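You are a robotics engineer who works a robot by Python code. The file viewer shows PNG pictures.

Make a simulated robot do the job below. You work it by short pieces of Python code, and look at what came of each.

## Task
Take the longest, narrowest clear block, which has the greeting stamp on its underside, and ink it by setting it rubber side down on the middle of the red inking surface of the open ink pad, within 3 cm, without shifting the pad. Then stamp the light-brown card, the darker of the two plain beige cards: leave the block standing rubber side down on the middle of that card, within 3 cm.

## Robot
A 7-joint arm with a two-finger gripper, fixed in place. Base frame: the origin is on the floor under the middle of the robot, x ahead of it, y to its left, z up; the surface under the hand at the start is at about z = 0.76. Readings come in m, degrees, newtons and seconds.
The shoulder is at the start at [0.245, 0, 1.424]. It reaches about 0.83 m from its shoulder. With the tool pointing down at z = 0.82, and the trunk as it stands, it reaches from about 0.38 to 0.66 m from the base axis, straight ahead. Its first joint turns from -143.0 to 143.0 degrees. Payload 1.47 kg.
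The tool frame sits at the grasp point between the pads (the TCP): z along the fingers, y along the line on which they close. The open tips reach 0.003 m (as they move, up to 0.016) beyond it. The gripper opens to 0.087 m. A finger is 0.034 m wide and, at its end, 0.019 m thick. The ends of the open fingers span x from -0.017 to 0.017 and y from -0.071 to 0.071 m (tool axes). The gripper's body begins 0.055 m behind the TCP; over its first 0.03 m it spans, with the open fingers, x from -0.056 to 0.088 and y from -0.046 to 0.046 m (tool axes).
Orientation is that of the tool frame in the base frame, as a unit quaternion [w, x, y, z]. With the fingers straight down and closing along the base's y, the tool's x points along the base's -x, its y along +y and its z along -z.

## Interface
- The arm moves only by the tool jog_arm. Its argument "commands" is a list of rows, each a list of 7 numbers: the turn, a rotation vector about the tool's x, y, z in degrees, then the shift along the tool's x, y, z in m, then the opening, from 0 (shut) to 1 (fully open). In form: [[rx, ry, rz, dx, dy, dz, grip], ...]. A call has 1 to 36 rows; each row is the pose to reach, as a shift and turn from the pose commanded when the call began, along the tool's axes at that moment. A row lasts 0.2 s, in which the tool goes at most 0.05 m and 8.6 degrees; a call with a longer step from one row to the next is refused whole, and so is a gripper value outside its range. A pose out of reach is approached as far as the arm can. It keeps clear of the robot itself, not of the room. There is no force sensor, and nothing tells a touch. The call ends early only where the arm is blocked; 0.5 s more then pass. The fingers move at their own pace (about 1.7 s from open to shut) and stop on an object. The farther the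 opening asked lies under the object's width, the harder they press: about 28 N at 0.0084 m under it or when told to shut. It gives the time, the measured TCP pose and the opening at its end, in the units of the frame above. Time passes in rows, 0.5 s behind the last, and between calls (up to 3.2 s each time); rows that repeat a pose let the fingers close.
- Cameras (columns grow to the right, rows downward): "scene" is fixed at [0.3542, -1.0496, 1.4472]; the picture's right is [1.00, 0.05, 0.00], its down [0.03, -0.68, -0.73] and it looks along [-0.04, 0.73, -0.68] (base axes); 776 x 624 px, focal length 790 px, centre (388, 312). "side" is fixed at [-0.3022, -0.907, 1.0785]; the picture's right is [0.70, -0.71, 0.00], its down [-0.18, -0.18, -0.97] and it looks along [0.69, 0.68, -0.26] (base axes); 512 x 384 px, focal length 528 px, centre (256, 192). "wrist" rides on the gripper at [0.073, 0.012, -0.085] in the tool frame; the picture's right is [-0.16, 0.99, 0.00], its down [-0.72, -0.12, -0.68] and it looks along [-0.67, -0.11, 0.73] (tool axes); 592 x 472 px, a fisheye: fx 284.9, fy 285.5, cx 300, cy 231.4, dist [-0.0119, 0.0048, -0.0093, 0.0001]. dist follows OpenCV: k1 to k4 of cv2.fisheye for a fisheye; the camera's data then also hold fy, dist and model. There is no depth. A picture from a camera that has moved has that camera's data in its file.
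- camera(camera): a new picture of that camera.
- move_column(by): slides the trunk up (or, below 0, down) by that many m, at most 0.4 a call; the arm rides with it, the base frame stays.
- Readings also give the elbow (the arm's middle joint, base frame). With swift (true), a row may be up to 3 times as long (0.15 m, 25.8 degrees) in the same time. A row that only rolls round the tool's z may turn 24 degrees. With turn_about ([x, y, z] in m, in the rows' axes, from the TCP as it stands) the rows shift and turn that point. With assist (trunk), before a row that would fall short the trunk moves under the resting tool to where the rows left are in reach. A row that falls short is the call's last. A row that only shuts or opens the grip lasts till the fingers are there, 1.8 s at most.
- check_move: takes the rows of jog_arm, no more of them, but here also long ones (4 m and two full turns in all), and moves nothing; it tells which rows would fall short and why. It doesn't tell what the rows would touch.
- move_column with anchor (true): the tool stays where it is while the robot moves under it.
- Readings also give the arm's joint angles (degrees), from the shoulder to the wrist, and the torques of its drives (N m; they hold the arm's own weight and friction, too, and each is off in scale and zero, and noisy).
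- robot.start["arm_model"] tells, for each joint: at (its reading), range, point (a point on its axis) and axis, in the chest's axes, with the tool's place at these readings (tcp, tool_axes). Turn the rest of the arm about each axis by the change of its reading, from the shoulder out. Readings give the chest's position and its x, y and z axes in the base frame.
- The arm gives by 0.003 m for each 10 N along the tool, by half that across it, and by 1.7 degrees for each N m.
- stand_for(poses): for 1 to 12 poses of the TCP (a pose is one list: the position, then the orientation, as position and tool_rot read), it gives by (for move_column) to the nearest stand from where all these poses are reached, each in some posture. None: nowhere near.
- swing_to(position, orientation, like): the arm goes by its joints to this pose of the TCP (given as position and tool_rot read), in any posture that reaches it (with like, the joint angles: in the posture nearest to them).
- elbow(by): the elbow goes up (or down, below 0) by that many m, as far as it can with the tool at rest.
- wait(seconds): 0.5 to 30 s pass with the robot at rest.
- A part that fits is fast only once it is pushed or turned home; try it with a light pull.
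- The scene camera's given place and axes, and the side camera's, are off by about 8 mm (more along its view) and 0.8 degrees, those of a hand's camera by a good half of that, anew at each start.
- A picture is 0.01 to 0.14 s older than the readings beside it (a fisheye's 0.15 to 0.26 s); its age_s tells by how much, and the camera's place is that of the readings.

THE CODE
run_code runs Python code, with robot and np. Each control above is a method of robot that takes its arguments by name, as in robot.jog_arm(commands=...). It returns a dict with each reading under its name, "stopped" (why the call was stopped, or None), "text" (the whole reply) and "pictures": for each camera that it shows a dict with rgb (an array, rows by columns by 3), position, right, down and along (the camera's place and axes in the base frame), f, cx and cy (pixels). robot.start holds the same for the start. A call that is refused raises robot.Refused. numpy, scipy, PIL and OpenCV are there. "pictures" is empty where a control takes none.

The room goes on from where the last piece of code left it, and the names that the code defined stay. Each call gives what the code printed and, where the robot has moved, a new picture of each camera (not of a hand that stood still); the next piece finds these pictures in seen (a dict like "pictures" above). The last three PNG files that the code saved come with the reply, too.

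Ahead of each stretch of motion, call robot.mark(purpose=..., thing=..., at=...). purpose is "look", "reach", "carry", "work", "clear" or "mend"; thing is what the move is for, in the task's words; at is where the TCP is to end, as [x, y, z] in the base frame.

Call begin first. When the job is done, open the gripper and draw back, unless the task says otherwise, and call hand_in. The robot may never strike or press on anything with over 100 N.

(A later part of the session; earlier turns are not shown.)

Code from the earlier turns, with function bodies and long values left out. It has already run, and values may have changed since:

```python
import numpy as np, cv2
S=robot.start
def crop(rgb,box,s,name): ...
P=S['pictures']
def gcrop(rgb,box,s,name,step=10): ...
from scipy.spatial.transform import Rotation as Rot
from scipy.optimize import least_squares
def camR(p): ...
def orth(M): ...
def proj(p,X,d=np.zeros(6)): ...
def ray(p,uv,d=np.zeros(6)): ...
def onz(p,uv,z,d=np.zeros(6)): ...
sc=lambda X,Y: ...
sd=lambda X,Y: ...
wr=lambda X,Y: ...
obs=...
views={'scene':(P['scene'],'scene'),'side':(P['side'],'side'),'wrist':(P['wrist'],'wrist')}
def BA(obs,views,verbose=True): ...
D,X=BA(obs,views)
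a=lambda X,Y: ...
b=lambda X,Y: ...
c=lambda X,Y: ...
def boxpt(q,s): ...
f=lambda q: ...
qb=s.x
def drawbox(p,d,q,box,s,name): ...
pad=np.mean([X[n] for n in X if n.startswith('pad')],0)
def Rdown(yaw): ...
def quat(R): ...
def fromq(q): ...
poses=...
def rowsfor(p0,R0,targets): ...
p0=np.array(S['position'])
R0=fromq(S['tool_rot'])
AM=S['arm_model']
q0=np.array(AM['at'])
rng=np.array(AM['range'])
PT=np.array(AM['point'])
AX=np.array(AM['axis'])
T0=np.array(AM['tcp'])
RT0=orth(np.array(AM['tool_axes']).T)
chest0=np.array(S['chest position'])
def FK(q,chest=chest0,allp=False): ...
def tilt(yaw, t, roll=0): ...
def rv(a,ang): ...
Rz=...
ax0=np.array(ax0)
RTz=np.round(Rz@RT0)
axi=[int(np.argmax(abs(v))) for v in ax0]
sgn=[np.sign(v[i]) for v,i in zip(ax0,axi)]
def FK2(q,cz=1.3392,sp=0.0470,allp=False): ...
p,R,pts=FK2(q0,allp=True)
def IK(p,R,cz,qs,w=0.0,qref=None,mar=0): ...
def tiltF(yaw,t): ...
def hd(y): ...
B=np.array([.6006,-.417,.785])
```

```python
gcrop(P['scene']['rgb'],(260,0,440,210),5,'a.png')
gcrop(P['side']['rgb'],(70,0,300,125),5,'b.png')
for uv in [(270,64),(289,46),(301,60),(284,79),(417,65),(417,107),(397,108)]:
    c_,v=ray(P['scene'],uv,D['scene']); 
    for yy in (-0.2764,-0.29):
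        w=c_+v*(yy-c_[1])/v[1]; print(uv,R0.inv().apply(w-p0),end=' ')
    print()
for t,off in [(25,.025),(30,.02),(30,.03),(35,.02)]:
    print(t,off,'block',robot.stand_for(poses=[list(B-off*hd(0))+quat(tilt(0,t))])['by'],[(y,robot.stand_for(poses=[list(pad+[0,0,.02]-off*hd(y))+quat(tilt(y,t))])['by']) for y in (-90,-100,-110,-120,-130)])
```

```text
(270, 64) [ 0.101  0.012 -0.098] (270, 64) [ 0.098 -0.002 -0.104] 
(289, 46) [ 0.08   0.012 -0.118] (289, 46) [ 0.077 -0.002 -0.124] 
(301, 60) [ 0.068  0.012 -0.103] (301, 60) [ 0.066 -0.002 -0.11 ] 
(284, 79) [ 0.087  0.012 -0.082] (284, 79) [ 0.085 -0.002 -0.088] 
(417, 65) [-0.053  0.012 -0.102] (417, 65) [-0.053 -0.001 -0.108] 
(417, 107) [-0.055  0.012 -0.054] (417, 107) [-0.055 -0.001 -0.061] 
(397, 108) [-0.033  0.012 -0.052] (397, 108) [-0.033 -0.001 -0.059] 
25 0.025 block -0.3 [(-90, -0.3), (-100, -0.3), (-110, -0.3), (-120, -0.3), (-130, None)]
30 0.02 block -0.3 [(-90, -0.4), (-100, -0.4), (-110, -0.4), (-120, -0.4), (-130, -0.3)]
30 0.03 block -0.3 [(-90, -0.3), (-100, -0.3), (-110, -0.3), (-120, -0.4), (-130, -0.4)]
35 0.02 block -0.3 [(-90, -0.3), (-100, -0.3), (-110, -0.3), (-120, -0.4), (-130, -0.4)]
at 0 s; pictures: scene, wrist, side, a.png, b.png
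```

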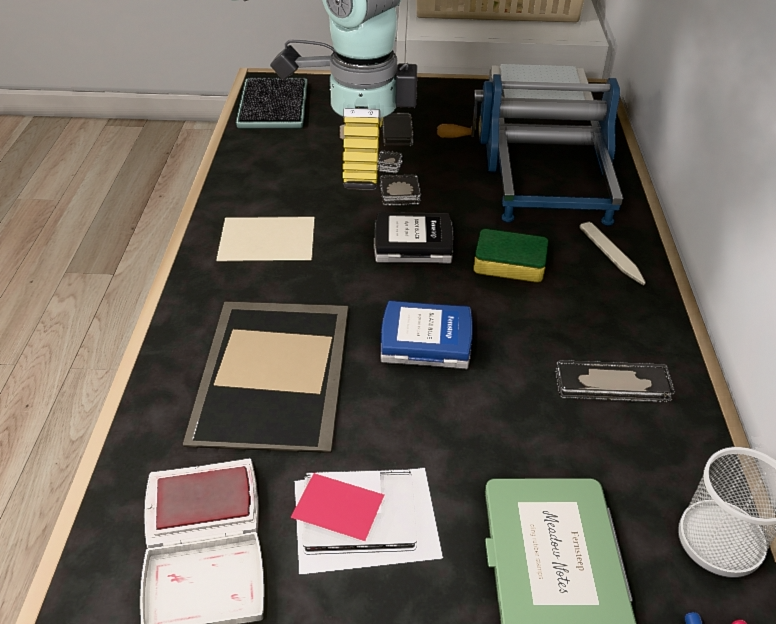

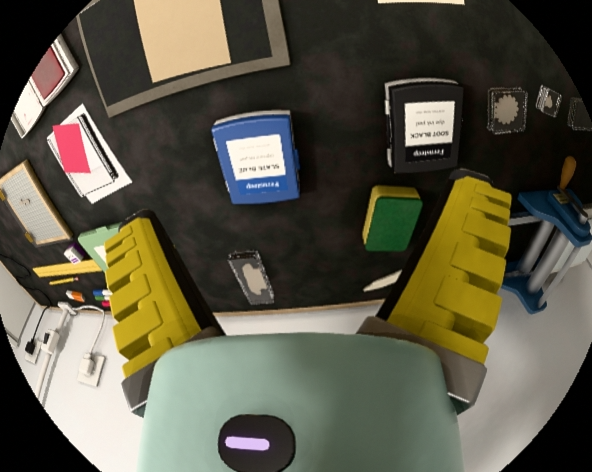

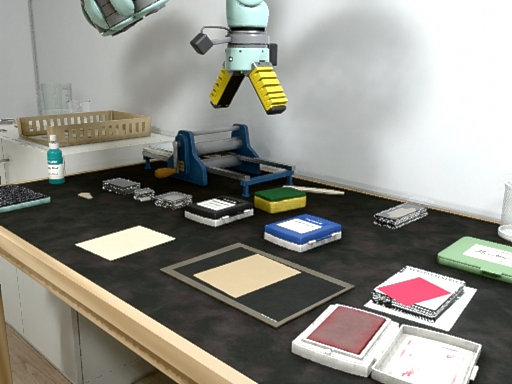

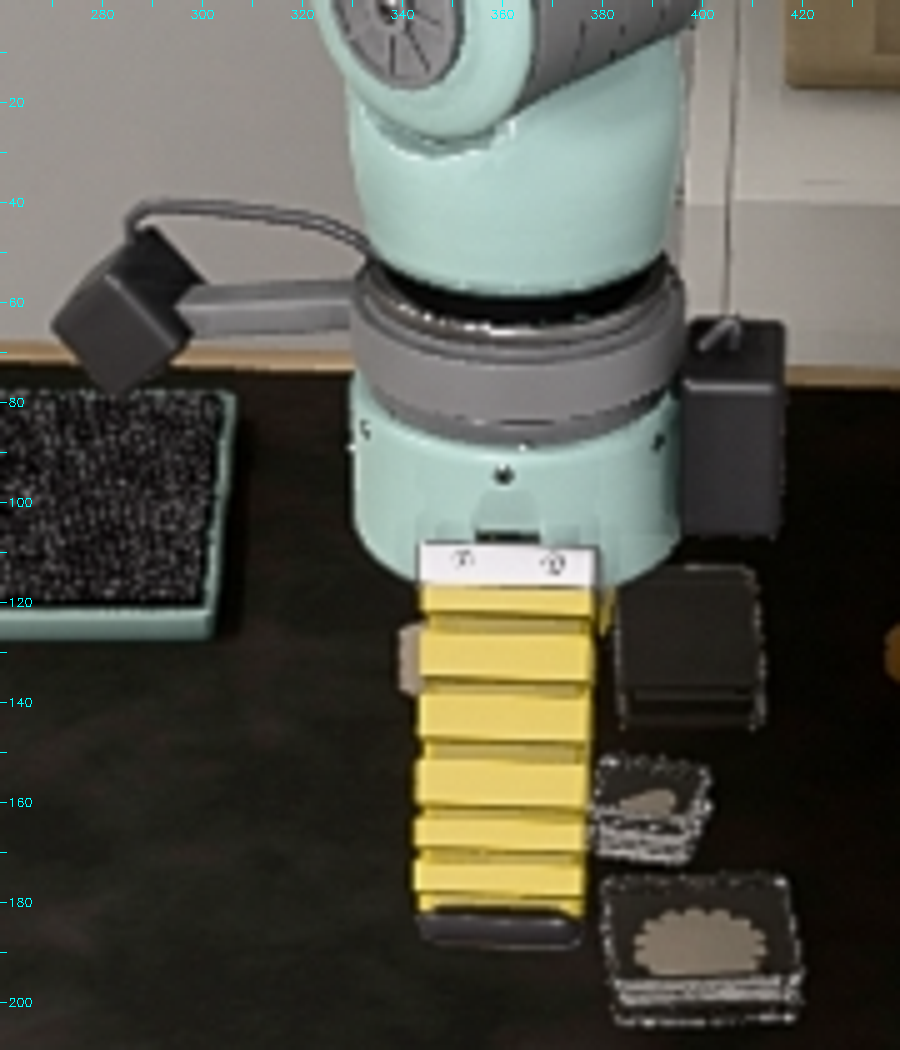

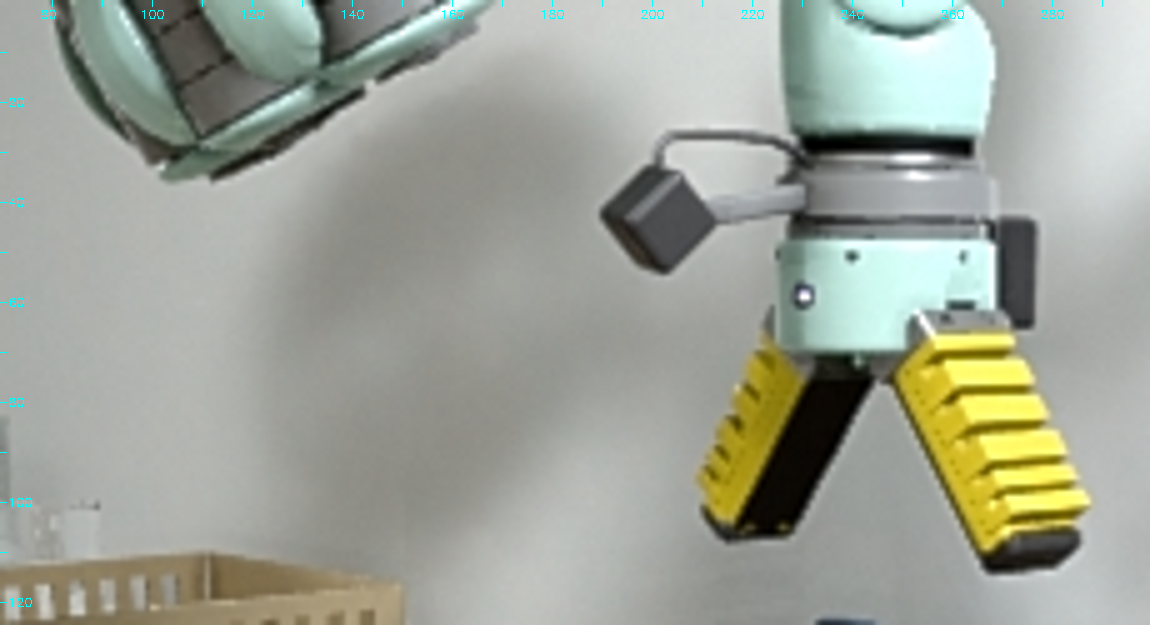

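```python
def maxreach(t,z,by,dyaw=0):
    Rm=tilt(dyaw,t); lo,hi=.4,.7; q=np.array([0,26,0,2,0,-20,0.])
    for _ in range(10):
        m=(lo+hi)/2; qq,e=IK(np.array([.2453+m,.001,z]),Rm,1.3392+by,q,w=1e-4,mar=1)
        if e<0.3: lo=m;q=qq
        else: hi=m
    return lo
for t in (25,30,35):
    for z in (.80,.85):
        print(t,z,[(by,round(maxreach(t,z,by),3)) for by in (-.16,-.20,-.24,-.28,-.32)])
gcrop(P['wrist']['rgb'],(90,160,530,430),3,'a.png')
```

```text
25 0.8 [(-0.16, 0.573), (-0.2, 0.585), (-0.24, 0.593), (-0.28, 0.597), (-0.32, 0.599)]
25 0.85 [(-0.16, 0.587), (-0.2, 0.594), (-0.24, 0.598), (-0.28, 0.598), (-0.32, 0.595)]
30 0.8 [(-0.16, 0.587), (-0.2, 0.599), (-0.24, 0.607), (-0.28, 0.613), (-0.32, 0.615)]
30 0.85 [(-0.16, 0.601), (-0.2, 0.609), (-0.24, 0.614), (-0.28, 0.615), (-0.32, 0.613)]
35 0.8 [(-0.16, 0.598), (-0.2, 0.612), (-0.24, 0.621), (-0.28, 0.627), (-0.32, 0.63)]
35 0.85 [(-0.16, 0.614), (-0.2, 0.623), (-0.24, 0.628), (-0.28, 0.63), (-0.32, 0.629)]
at 0 s; pictures: a.png
```

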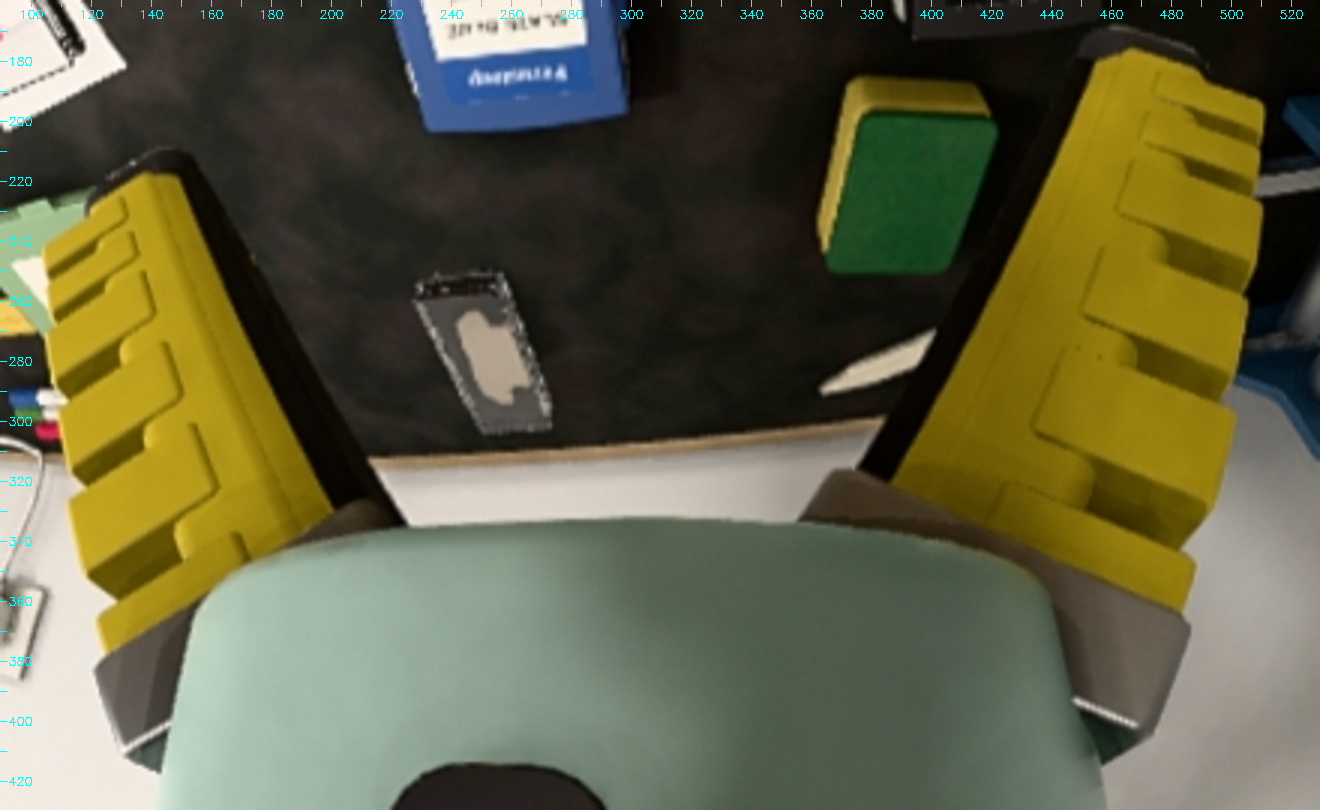

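```python
from scipy.spatial.transform import Slerp
TL=32
def ease(n): 
    s=np.arange(1,n+1)/n; return s*s*(3-2*s)*0.6+0.4*s
def line(pa,Ra,pb,Rb,ga,gb,n):
    sl=Slerp([0,1],Rot.concatenate([Ra,Rb]))
    return [(pa+(pb-pa)*s,sl(min(s,1)),ga+(gb-ga)*s) for s in ease(n)]
def steps(p,R,T):
    o=[]
    for a_,b_,g in T:
        o.append((np.linalg.norm(a_-p),np.degrees((R.inv()*b_).magnitude()))); p,R=a_,b_
    return np.max(o,0)
cmd_p,cmd_R=p0.copy(),R0
M=np.array([0.575,-0.417,1.09])
T=line(cmd_p,cmd_R,M,tilt(0.3,TL),1,0.72,10)
print(steps(cmd_p,cmd_R,T))
rows=rowsfor(cmd_p,cmd_R,T)
print(robot.check_move(commands=rows)['text'])
q=q0.copy()
for p_,R_,g in T:
    q,e=IK(p_,R_,1.3392,q,w=0.01); pts=FK2(q,allp=True)[2]; print(np.round(q,1),round(e,2),pts[9],pts[:13,2].min().round(3))
```

```text
[0.041 4.122]
every row is in reach
[ 68.4   7.4  35.6  29.9  86.6 -39.  -35.5] 0.0 [ 0.183 -0.203  1.177] 1.151
[ 63.7   8.3  35.   28.5  85.6 -39.  -35.7] 0.0 [ 0.198 -0.214  1.179] 1.152
[ 58.2   9.4  34.   26.7  83.4 -39.  -36.6] 0.0 [ 0.218 -0.226  1.181] 1.153
[ 52.6  10.9  32.5  24.6  79.4 -39.  -38.4] 0.0 [ 0.243 -0.237  1.183] 1.155
[ 47.7  12.8  30.4  22.3  73.7 -38.9 -41.3] 0.0 [ 0.272 -0.248  1.186] 1.159
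[ 43.7  15.   27.9  19.9  66.7 -38.5 -45. ] 0.0 [ 0.302 -0.257  1.192] 1.165
[ 41.4  17.3  25.   17.5  59.1 -37.8 -49.1] 0.0 [ 0.332 -0.264  1.2  ] 1.175
[ 40.9  19.7  21.8  15.1  52.  -36.7 -53.1] 0.0 [ 0.357 -0.27   1.21 ] 1.188
[ 41.8  21.7  18.8  13.   46.3 -35.4 -56.2] 0.0 [ 0.375 -0.276  1.221] 1.202
[ 43.2  23.2  16.4  11.3  42.8 -34.2 -58.3] 0.0 [ 0.387 -0.28   1.23 ] 1.212
at 0 s; pictures: scene, wrist, side
```

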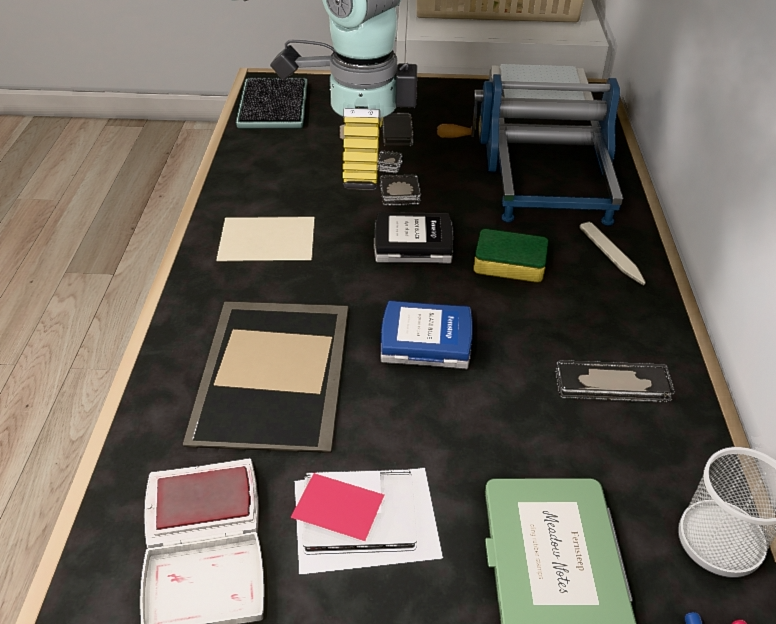

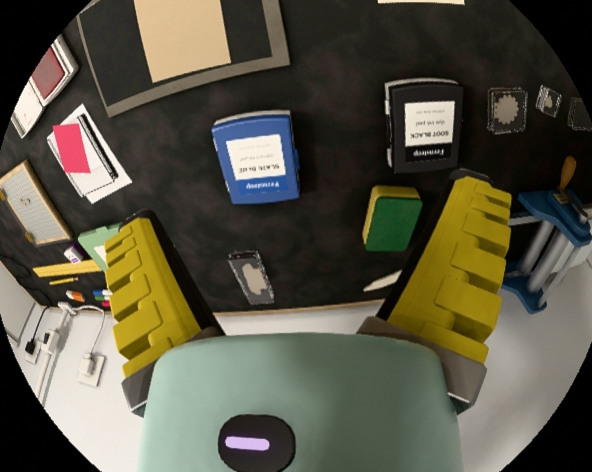

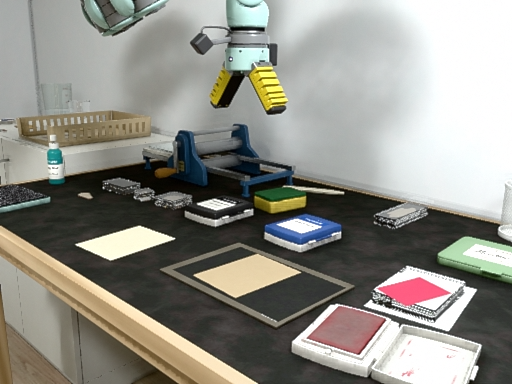

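```python
robot.mark(purpose="reach",thing="longest, narrowest clear block",at=[0.575,-0.417,0.84])
r=robot.jog_arm(commands=rows); print(r['text']); r1=r
cmd_p,cmd_R=M.copy(),tilt(0.3,TL)
if r['stopped'] is None and np.linalg.norm(np.array(r['position'])-M)<0.006:
    r=robot.move_column(by=-0.25); print(r['text']); cmd_p=cmd_p+[0,0,-0.25]
```

```text
time_s: 2.5
position: [0.5747, -0.4169, 1.0908]
tool_rot: [0.274, -0.005, 0.962, 0.002]
grip_width: 0.0652
joint angles: [38.1, 23.6, 19.8, 10.2, 44.0, -33.9, -60.8]
joint torques: [0.4, 13.13, 1.0, 3.11, 1.06, 0.32, 0.03]
elbow: [0.3902, -0.2776, 1.2348]
joints allow a turn about the tool's z of: [250.0, -110.0]
trunk travel left (down, up): [-0.714, 0.526]
chest position: [0.0002, 0.001, 1.3392]
chest axes: [[1.0, 0.0, -0.0002], [0.0, 1.0, 0.0], [0.0002, 0.0, 1.0]]
time_s: 6.6
position: [0.5738, -0.4176, 0.8409]
tool_rot: [0.275, -0.005, 0.961, 0.002]
grip_width: 0.0652
joint angles: [37.9, 23.6, 19.9, 10.1, 44.0, -33.9, -60.9]
joint torques: [0.24, 12.67, 1.23, 3.25, 1.03, 0.33, -0.01]
elbow: [0.3906, -0.2769, 0.9849]
trunk travel left (down, up): [-0.464, 0.776]
chest position: [-0.0006, -0.0005, 1.0911]
chest axes: [[1.0, 0.0, 0.0], [0.0, 1.0, 0.0], [0.0, 0.0, 1.0]]
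at 7 s; pictures: scene, wrist, side
```

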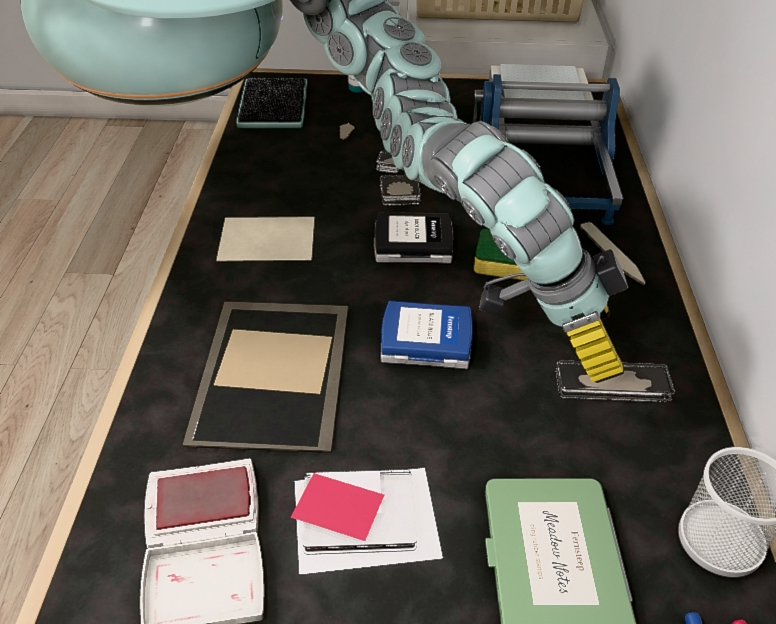

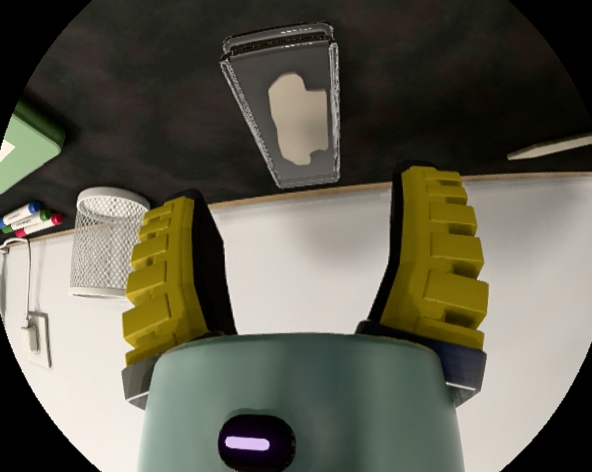

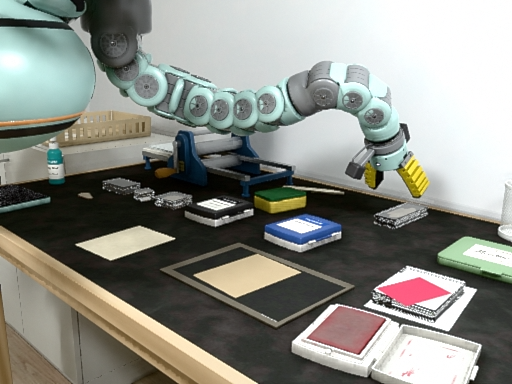

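```python
P1=dict(seen); print({k:v for k,v in P1['wrist'].items() if k!='rgb'})
drawbox(P1['wrist'],D['wrist'],qb,(200,10,370,200),6,'a.png')
gcrop(P1['wrist']['rgb'],(200,10,370,200),6,'b.png')
gcrop(P1['wrist']['rgb'],(110,130,592,380),3,'c.png')
```

```text
{'position': array([ 0.468, -0.407,  0.874]), 'right': array([0.126, 0.989, 0.083]), 'down': array([ 0.258, -0.114,  0.959]), 'along': array([ 0.958, -0.099, -0.27 ]), 'f': 284.9, 'cx': 300.0, 'cy': 231.4, 'fy': 285.5, 'dist': array([-0.012,  0.005, -0.009,  0.   ]), 'model': 'fisheye', 'age_s': 0.21}
at 7 s; pictures: a.png, b.png, c.png
```

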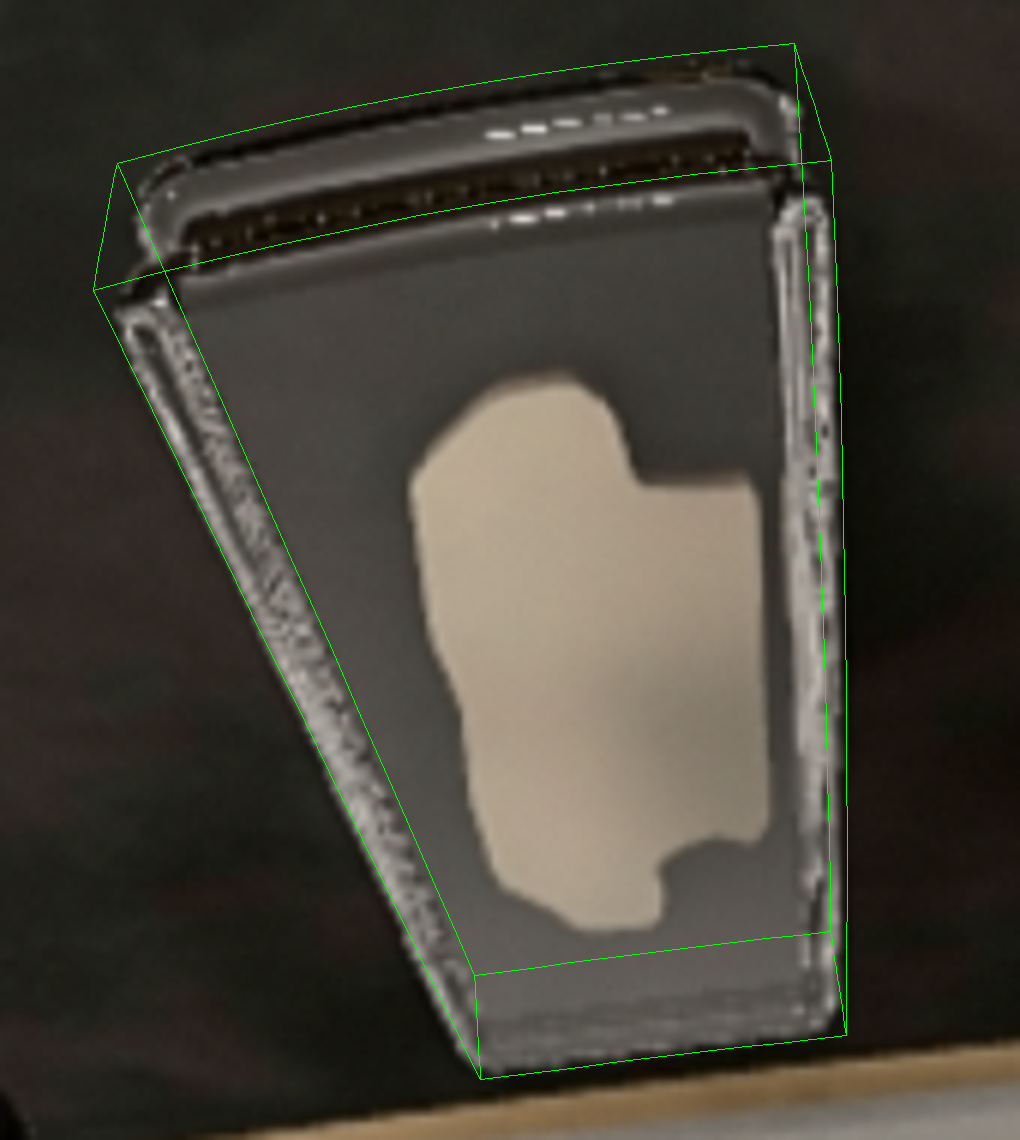

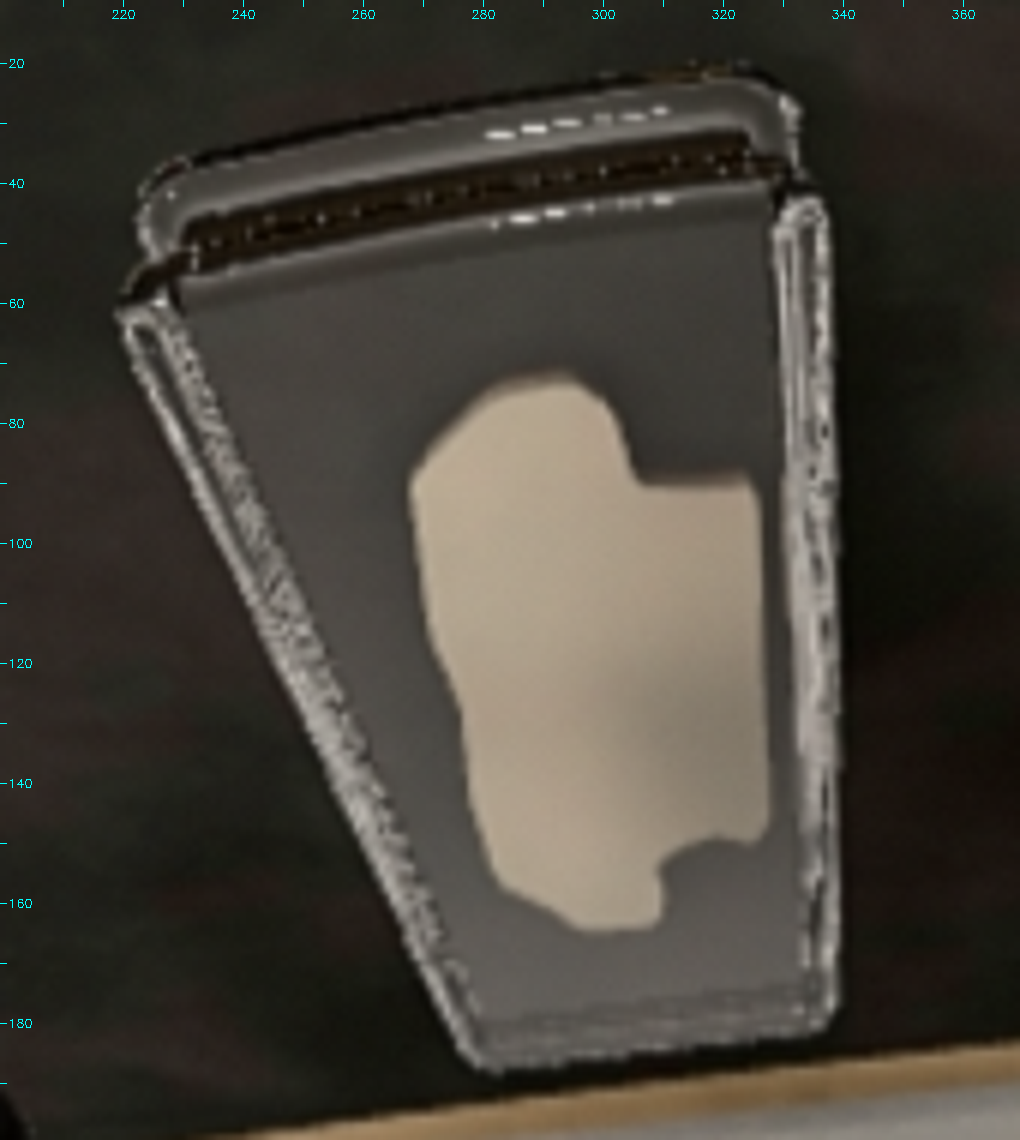

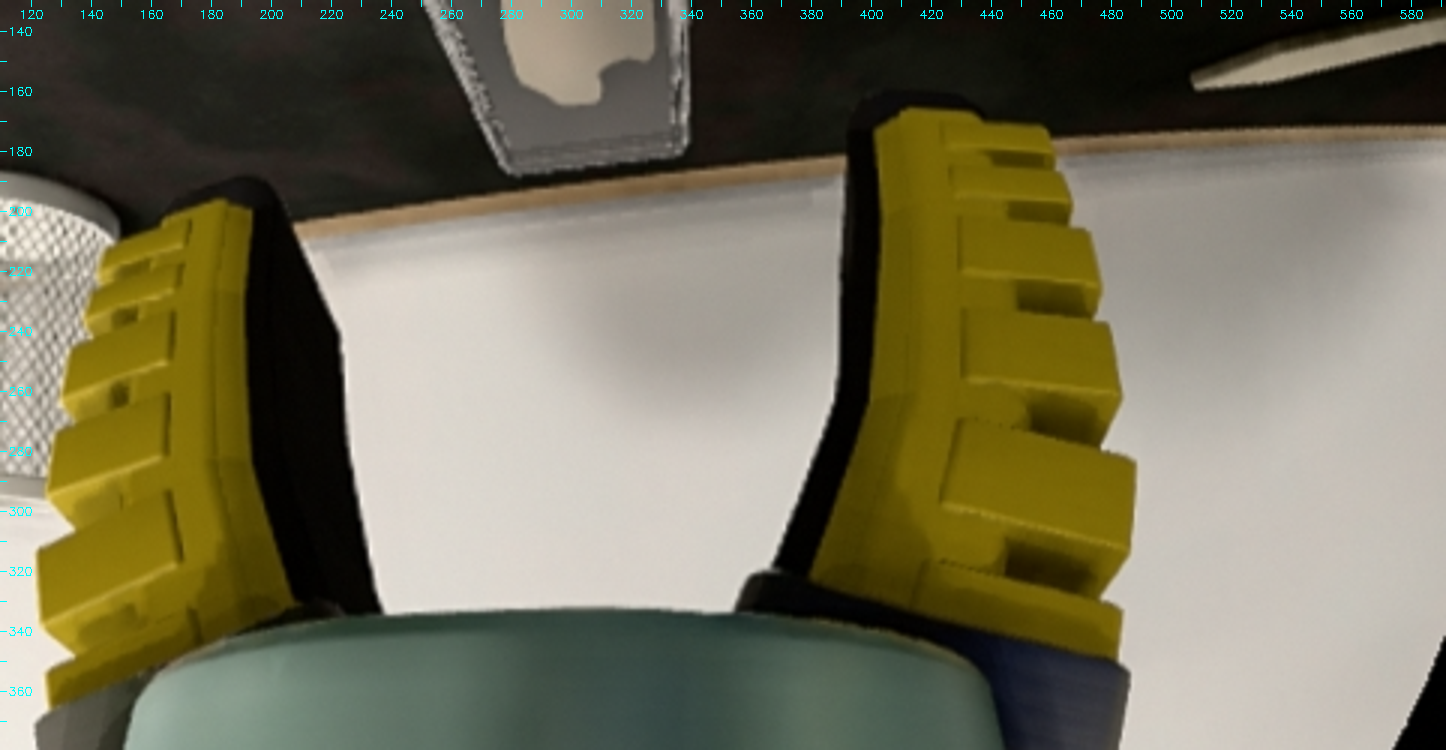

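```python
gcrop(P1['scene']['rgb'],(470,235,690,410),5,'a.png')
gcrop(P1['side']['rgb'],(335,115,445,235),8,'b.png')
gcrop(P1['scene']['rgb'],(560,205,670,300),8,'c.png')
```

```text
at 7 s; pictures: a.png, b.png, c.png
```

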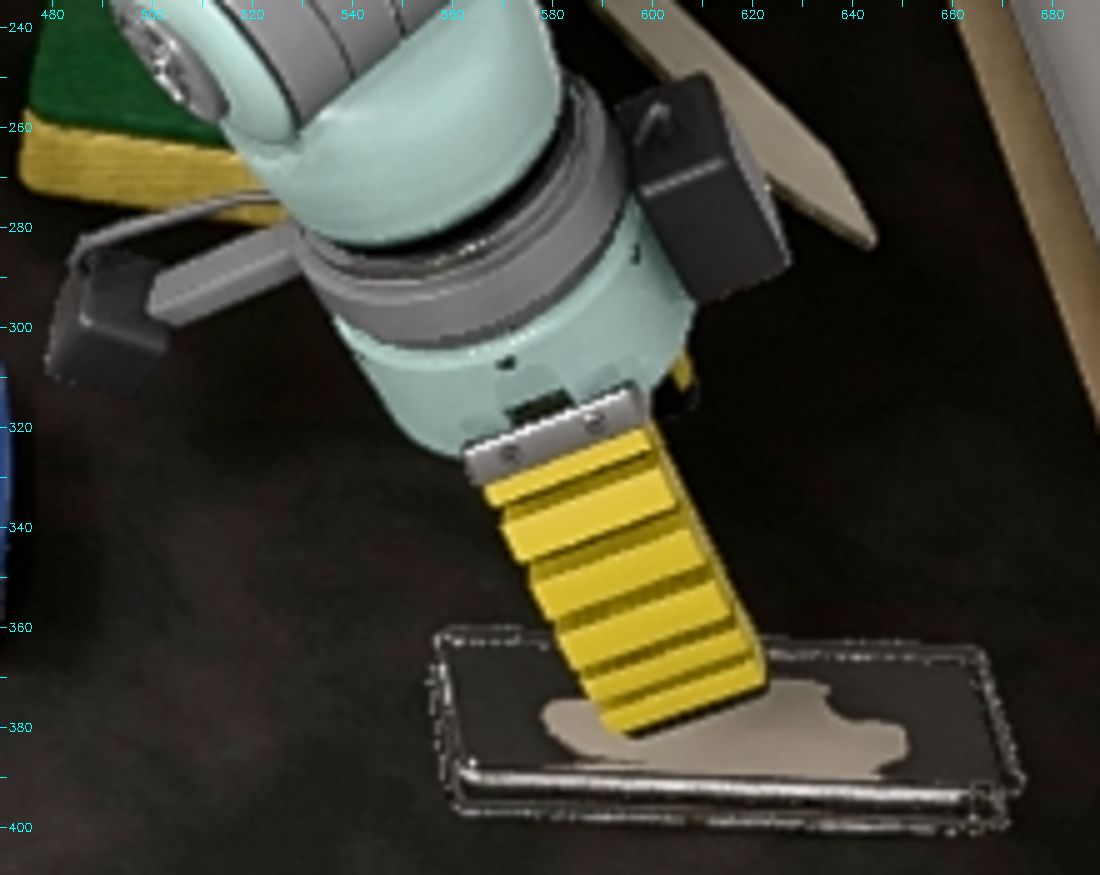

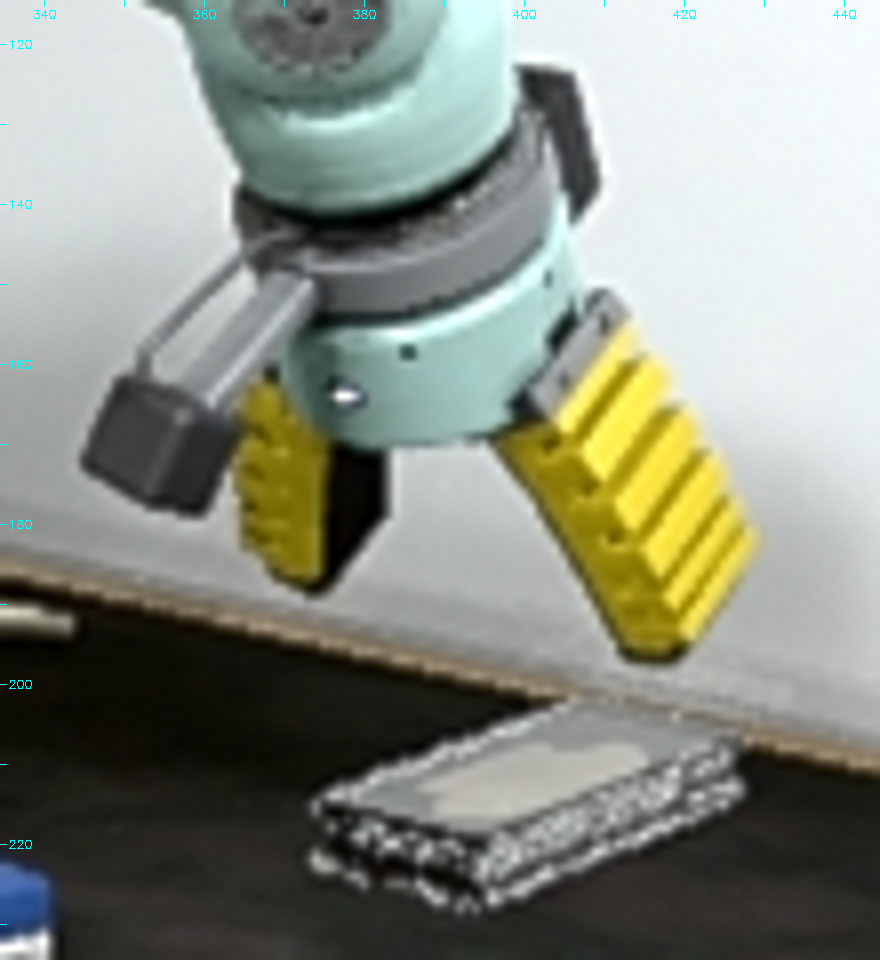

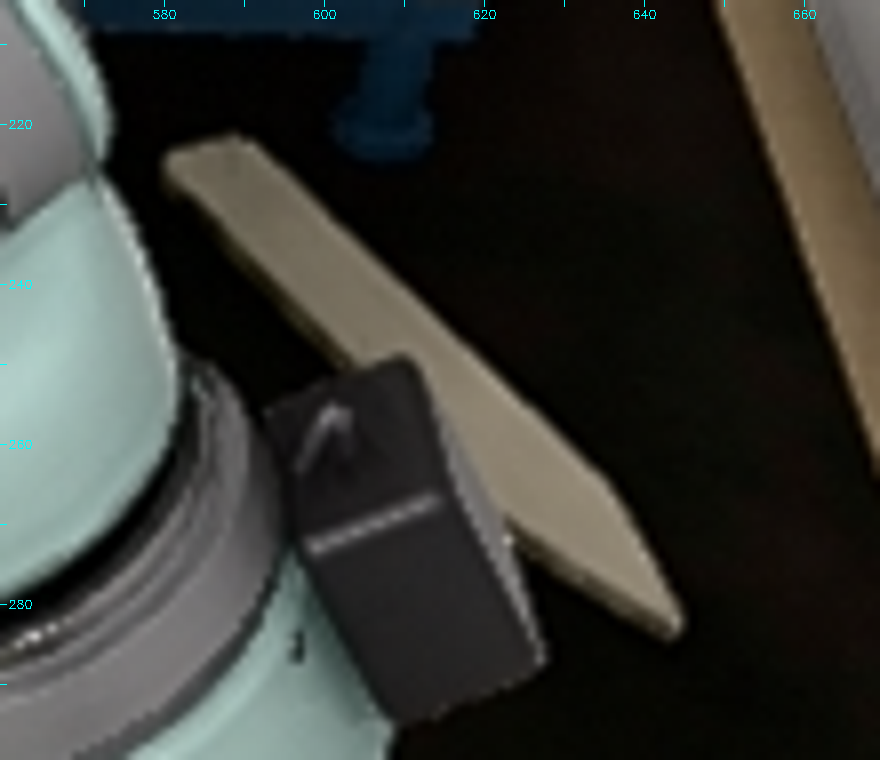

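```python
pose0=(p0,R0); pose1=(np.array(r['position']),fromq(r['tool_rot']))
# finer orientation from the wrist camera's axes
Rc_tool=R0.inv().as_matrix()@orth(camR(P['wrist'])).T
def toolR(pw): return Rot.from_matrix(orth(camR(pw)).T@Rc_tool.T)
pose1=(pose1[0],toolR(P1['wrist'])); print((pose1[1].inv()*tilt(0.3,TL)).as_rotvec(degrees=True))
views['wrist1']=(P1['wrist'],'wrist')
s0=lambda X,Y:(260+X/5,Y/5); s1=lambda X,Y:(470+X/5,235+Y/5); d0=lambda X,Y:(70+X/5,Y/5); d1=lambda X,Y:(335+X/8,115+Y/8)
hobs=[('A','scene',pose0,s0(504,474)),('A','scene',pose1,s1(506,362)),('A','side',pose0,d0(963,257)),('A','side',pose1,d1(549,278)),
('B','side',pose0,d0(852,256)),('B','side',pose1,d1(408,352)),('B','scene',pose0,s0(365,429)),('B','scene',pose1,s1(358,357)),
('C','scene',pose0,s0(659,441)),('C','scene',pose1,s1(636,254)),
('L','side',pose0,d0(804,295)),('L','side',pose1,d1(344,396)),('L','wrist',pose0,(247.5,443.5)),
('H1','scene',pose0,s0(462,559)),('H2','scene',pose0,s0(554,564)),('H1','scene',pose1,s1(511,454)),('H2','scene',pose1,s1(594,423)),
('H1','side',pose1,d1(566,382)),('H2','side',pose1,d1(605,322))]
def hpts(h):
    r_,z,an,lx,lz,hx,hy,hz=h
    return dict(A=[0,-r_,z],B=[r_*np.sin(an),-r_*np.cos(an),z],C=[-r_*np.sin(an),-r_*np.cos(an),z],L=[lx,0,lz],H1=[hx,hy,hz],H2=[-hx,hy,hz])
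w1=lambda X,Y:(200+X/6,10+Y/6)
edges=[('wrist1','x',-1,0,[w1(200,157),w1(330,125),w1(470,95),w1(650,70)]),('wrist1','y',-1,1,[w1(135,370),w1(230,580),w1(330,790),w1(440,1010)]),
('wrist1','y',1,1,[w1(835,300),w1(838,550),w1(843,750),w1(838,950)]),('wrist1','x',1,1,[w1(520,1073),w1(650,1058),w1(790,1038)]),
('scene','y',1,1,[a(200,143),a(400,148),a(600,156),a(780,163)]),('scene','y',-1,0,[a(250,408),a(550,421),a(750,428)]),('scene','x',-1,0,[a(108,220),a(128,340)]),('scene','x',1,1,[a(905,230),a(935,330)]),
('side','y',1,1,[b(270,265),b(380,222),b(480,183)]),('side','y',-1,0,[b(470,415),b(580,367),b(690,318)]),('side','x',-1,0,[b(250,412),b(340,432)]),
('wrist','y',-1,1,[c(230,365),c(300,500),c(370,630)]),('wrist','x',1,1,[c(470,698),c(590,690)]),('wrist','x',-1,0,[c(280,162),c(420,150)]),('wrist','y',1,0,[c(545,340),c(615,510)])]
obs['bone']=dict(scene=(560+676/8,205+632/8),wrist1=(110+1193/3,130+83/3),side=(335+74/8,115+625/8),wrist=(90+820/3,160+391/3))
def BA2(extra=None):
    names=list(obs); cams=['scene','side','wrist']
    X0=[X.get(n,onz(views[list(obs[n])[0]][0],obs[n][list(obs[n])[0]],0.765)) for n in names]
    groups=[['creamTL','creamTR','creamBR','creamBL','papTL','papTR','papBR','papBL']]+[[g+k for k in('TL','TR','BR','BL')] for g in('card','mat','pad','blu','blk')]
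    def res(x,v=False):
        D=dict(zip(cams,x[:18].reshape(3,6))); h=hpts(x[18:26]); qb=x[26:33]; X=dict(zip(names,x[33:].reshape(-1,3))); r=[]
        for k,(p,cn) in views.items():
            ns=[n for n in names if k in obs[n]]
            if ns: r.append(((proj(p,np.array([X[n] for n in ns]),D[cn])-np.array([obs[n][k] for n in ns]))/0.5).ravel())
        for c_ in cams:
            s=0.55 if c_=='wrist' else 1
            r.append(D[c_][:3]/(s*np.array([.005,.005,.008]))); r.append(D[c_][3:]/(s*np.radians(.5)))
        for g in groups:
            z=np.array([X[n][2] for n in g]); r.append((z-z.mean())/0.0005)
        for n,k,ps,uv in hobs:
            e=proj(views[k][0],ps[0]+ps[1].apply(h[n]),D[views[k][1]])[0]-uv; r.append(e/(0.7 if k!='wrist' else 3))
            if v: print(n,k,e.round(1))
        rf=0.002; qq=qb+[0,0,0,-2*rf,-2*rf,rf,-rf]; ctr=np.array([qb[0],qb[1],(qb[5]+qb[6])/2])
        for k,ax_,sg,top,uvs in edges:
            e0,e1=(boxpt(qq,(sg,-1,top)),boxpt(qq,(sg,1,top))) if ax_=='x' else (boxpt(qq,(-1,sg,top)),boxpt(qq,(1,sg,top)))
            es=[]
            for uv in uvs:
                c_,dv=ray(views[k][0],uv,D[views[k][1]]); n_=np.cross(dv,e1-e0); n_/=np.linalg.norm(n_)
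                if n_@(e0-ctr)<0: n_=-n_
                es.append(((c_-e0)@n_-rf)/np.linalg.norm(c_-e0)*views[k][0]['f']-0.3)
            r.append(np.array(es)/1.0)
            if v: print(k,ax_,sg,top,np.round(es,1))
        return np.concatenate(r)
    s=least_squares(res,np.r_[D['scene'],D['side'],D['wrist'],.035,-.085,1,.035,-.075,.01,-.044,-.07,qb,np.ravel(X0)],loss='soft_l1',x_scale=0.01)
    res(s.x,True); sg=np.sqrt(np.diag(np.linalg.inv(s.jac.T@s.jac)))
    print('cost',s.cost,'hand',s.x[18:26].round(4)); print('block',s.x[26:33].round(4).tolist(),(sg[26:33]*1000).round(1))
    return dict(zip(cams,s.x[:18].reshape(3,6))),dict(zip(names,s.x[33:].reshape(-1,3))),s.x[26:33]
D2,X2,qb2=BA2()
for c_ in D2: print(c_,np.round(D2[c_][:3]*1000,1),np.round(np.degrees(D2[c_][3:]),2))
np.set_printoptions(precision=4)
for g in ('cream','pap','card','pad'): print(g,np.mean([X2[n] for n in X2 if n.startswith(g)],0))
```

```text
[ 0.085 -0.198  0.19 ]
A scene [ 0.5 -0.2]
A scene [0.6 0.3]
A side [0.1 0.1]
A side [0. 0.]
B side [0.1 0.1]
B side [0.2 0.3]
B scene [ 0.1 -0.3]
B scene [0.8 0.6]
C scene [ 0.1 -0.8]
C scene [ 0.  -0.4]
L side [-0.   0.1]
L side [-0.1 -0. ]
L wrist [0.  0.1]
H1 scene [-0.4  1.5]
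H2 scene [-0.5  1.1]
H1 scene [-1.3 -0.1]
H2 scene [-0.8 -0.4]
H1 side [-0.1 -1. ]
H2 side [-0.  -0.3]
wrist1 x -1 0 [-0.8 -0.4  0.2  0.1]
wrist1 y -1 1 [-0.6  0.3  0.6 -0.2]
wrist1 y 1 1 [ 0.1 -0.2  0.6 -0.4]
wrist1 x 1 1 [-0.   0.2 -0.4]
scene y 1 1 [-0.6 -0.2 -0.2 -0.1]
scene y -1 0 [-0.4 -0.3 -0.4]
scene x -1 0 [0.8 0.7]
scene x 1 1 [-0.1 -0.1]
side y 1 1 [0.  0.2 0.4]
side y -1 0 [0.4 0.4 0.2]
side x -1 0 [1.  0.6]
wrist y -1 1 [0.3 0.2 0. ]
wrist x 1 1 [0.4 0.4]
wrist x -1 0 [ 0.2 -0. ]
wrist y 1 0 [-0.1  0.3]
cost 29.1775213390632 hand [ 0.035 -0.092  1.056  0.035 -0.08   0.009 -0.04  -0.073]
block [0.6045, -0.4175, -0.0018, 0.1287, 0.0469, 0.7665, 0.784] [1.3 0.5 4.6 1.4 0.5 1.8 1.6]
scene [ -0.6  -0.6 -16. ] [-0.69 -0.98  0.19]
side [-0.2 -4.9  0.4] [ 0.15 -0.3   0.6 ]
wrist [0.2 0.9 5.3] [-0.09 -0.06  0.21]
cream [ 0.1518 -0.1505  0.7635]
pap [ 0.3233 -0.6105  0.7635]
card [ 0.2    -0.3989  0.7683]
pad [ 0.158  -0.604   0.7797]
at 7 s; pictures: none, as the robot has not moved
```

```python
D,X,qb=D2,X2,qb2
card=np.mean([X[n] for n in X if n.startswith('card')],0); pad=np.mean([X[n] for n in X if n.startswith('pad')],0); ZT=0.7635
def intool(pw,pose,uv,x):
    c_,v=ray(pw,uv,D['wrist']); c_=pose[1].inv().apply(c_-pose[0]); v=pose[1].inv().apply(v); return c_+v*(x-c_[0])/v[0]
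g=lambda X,Y:(110+X/3,130+Y/3)
for nm,uv in [('R tip',g(885,92)),('R tip2',g(950,92)),('R yellow tip',g(905,110)),('R in',g(876,125)),('R in2',g(882,215)),('R knee',g(868,400)),('R base',g(812,575)),('L tip',g(245,177)),('L tip2',g(195,192)),('L yellow',g(225,199)),('L in',g(252,210)),('L in2',g(245,292)),('L knee',g(252,462)),('L base',g(290,598))]:
    print(nm,intool(P1['wrist'],pose1,uv,0.017),intool(P1['wrist'],pose1,uv,0.014))
g0=lambda X,Y:(90+X/3,160+Y/3)
for nm,uv in [('R tip',g0(1100,29)),('R in',g0(1093,62)),('R base',g0(892,480)),('L tip',g0(175,148)),('L in',g0(181,180)),('L base',g0(333,508))]:
    print('open',nm,intool(P['wrist'],pose0,uv,0.017),intool(P['wrist'],pose0,uv,0.014))
```

```text
R tip [0.017  0.0413 0.0067] [0.014  0.0431 0.0118]
R tip2 [0.017  0.0495 0.0055] [0.014  0.0517 0.0106]
R yellow tip [0.017  0.0424 0.0022] [0.014  0.0442 0.007 ]
R in [ 0.017   0.038  -0.0005] [0.014  0.0396 0.0042]
R in2 [ 0.017   0.0339 -0.0167] [ 0.014   0.0352 -0.013 ]
R knee [ 0.017   0.0266 -0.0392] [ 0.014   0.0275 -0.0368]
R base [ 0.017   0.0195 -0.0537] [ 0.014   0.02   -0.0521]
L tip [ 0.017  -0.0395  0.0069] [ 0.014  -0.0425  0.012 ]
L tip2 [ 0.017  -0.0468  0.0056] [ 0.014  -0.0501  0.0106]
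L yellow [ 0.017  -0.0409  0.0024] [ 0.014  -0.044   0.0073]
L in [ 0.017  -0.0358 -0.0012] [ 0.014  -0.0385  0.0035]
L in2 [ 0.017  -0.0318 -0.0167] [ 0.014  -0.0343 -0.013 ]
L knee [ 0.017  -0.0243 -0.0396] [ 0.014  -0.0263 -0.0372]
L base [ 0.017  -0.0177 -0.0528] [ 0.014  -0.0194 -0.0512]
open R tip [ 0.017   0.0588 -0.0033] [0.014  0.0615 0.0013]
open R in [ 0.017   0.0547 -0.0099] [ 0.014   0.0572 -0.0057]
open R base [ 0.017   0.0211 -0.0551] [ 0.014   0.0216 -0.0535]
open L tip [ 0.017  -0.0567 -0.0033] [ 0.014  -0.0606  0.0013]
open L in [ 0.017  -0.0521 -0.0106] [ 0.014  -0.0558 -0.0064]
open L base [ 0.017  -0.0191 -0.0544] [ 0.014  -0.0208 -0.0527]
at 7 s; pictures: none, as the robot has not moved
```

```python
def tri(ob):
    A=np.zeros((3,3)); b_=np.zeros(3); rs=[]
    for p,d,uv in ob:
        c_,v=ray(p,uv,d); Mx=np.eye(3)-np.outer(v,v); A+=Mx; b_+=Mx@c_; rs.append((c_,Mx))
    x=np.linalg.solve(A,b_); return x,[round(float(np.linalg.norm(Mx@(x-c_)))*1000,1) for c_,Mx in rs]
for nm,u1,u2 in [('lid hinge R',sc(380,1033),sd(1025,434)),('lid hinge L',sc(50,1078),sd(936,567)),('lid far R',sc(399,1272),sd(1264,495)),('base TR',sc(361,806),sd(822,372)),('base TL',sc(59,849),sd(696,484))]:
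    print(nm,tri([(P['scene'],D['scene'],u1),(P['side'],D['side'],u2)]))
gcrop(P['side']['rgb'],(280,290,490,384),6,'a.png')
OFF=0.015; ZG=0.7885
G=np.array([qb[0]-OFF,qb[1],ZG]); RG=tilt(-0.1,TL)
for yw in (-100,-110,-120,-130):
    Pp=np.r_[pad[:2],ZG+pad[2]-ZT]-OFF*hd(yw); Pc=np.r_[card[:2],ZG+card[2]-ZT]-OFF*hd(-3)
    T=[(G,RG,.7),(G+[0,0,.07],RG,.7),(np.array([.38,-.52,.88]),tilt(yw/2,TL),.7),(Pp+[0,0,.05],tilt(yw,TL),.7),(Pp,tilt(yw,TL),.7),(Pp+[0,0,.05],tilt(yw,TL),.7),(Pc+[0,0,.05],tilt(-3,TL),.7),(Pc,tilt(-3,TL),.7)]
    print(yw,robot.check_move(commands=rowsfor(cmd_p,cmd_R,T))['text'])
    print(IK(Pp,tilt(yw,TL),1.0911,np.array([100,26,0,2,0,-20,0.]),w=1e-3))
```

```text
lid hinge R (array([ 0.2178, -0.6393,  0.7738]), [1.3, 1.3])
lid hinge L (array([ 0.1156, -0.6629,  0.7746]), [0.2, 0.2])
lid far R (array([ 0.2375, -0.7231,  0.7763]), [0.2, 0.2])
base TR (array([ 0.1977, -0.5543,  0.778 ]), [0.7, 0.7])
base TL (array([ 0.0954, -0.5748,  0.7758]), [0.6, 0.6])
-100 would fall short: row 7, 8 (row 7: joint 3, 6 at its end (1 is at the shoulder); short by 0.043 m and 21.0 degrees; the last pose is in reach with the trunk moved by 0.05 m; with assist the robot looks for a place from which the rows are in reach)
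(array([ 99.2824,  23.144 ,  -1.1725,   9.5623,  -2.3134, -25.2424,   2.6054]), np.float64(0.00024197217522523793))
-110 would fall short: row 7, 8 (row 7: joint 3, 6 at its end (1 is at the shoulder); short by 0.039 m and 21.0 degrees; the last pose is in reach with the trunk moved by 0.05 m; with assist the robot looks for a place from which the rows are in reach)
(array([ 91.4431,  23.7674,   2.3333,   8.5606,  -6.3881, -24.8576,  14.5407]), np.float64(5.3540734288501875e-05))
-120 would fall short: row 7, 8 (row 7: joint 3, 6 at its end (1 is at the shoulder); short by 0.035 m and 22.0 degrees; the last pose is in reach with the trunk moved by 0.05 m; with assist the robot looks for a place from which the rows are in reach)
(array([ 83.288 ,  26.0094,   6.013 ,   4.8977, -11.53  , -22.9957,  26.9495]), np.float64(0.0010295624406457733))
-130 would fall short: row 5, 7, 8 (row 5: the arm can't take that pose from this posture; short by 0.01 m and 0.0 degrees; the last pose is in reach with the trunk moved by 0.05 m; with assist the robot looks for a place from which the rows are in reach)
(array([ 90.8971,  29.3262,  -0.7997,  -0.3856, -22.8617, -20.7926,  46.9127]), np.float64(3.4099053540675173))
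at 7 s; pictures: scene, wrist, side, a.png
```

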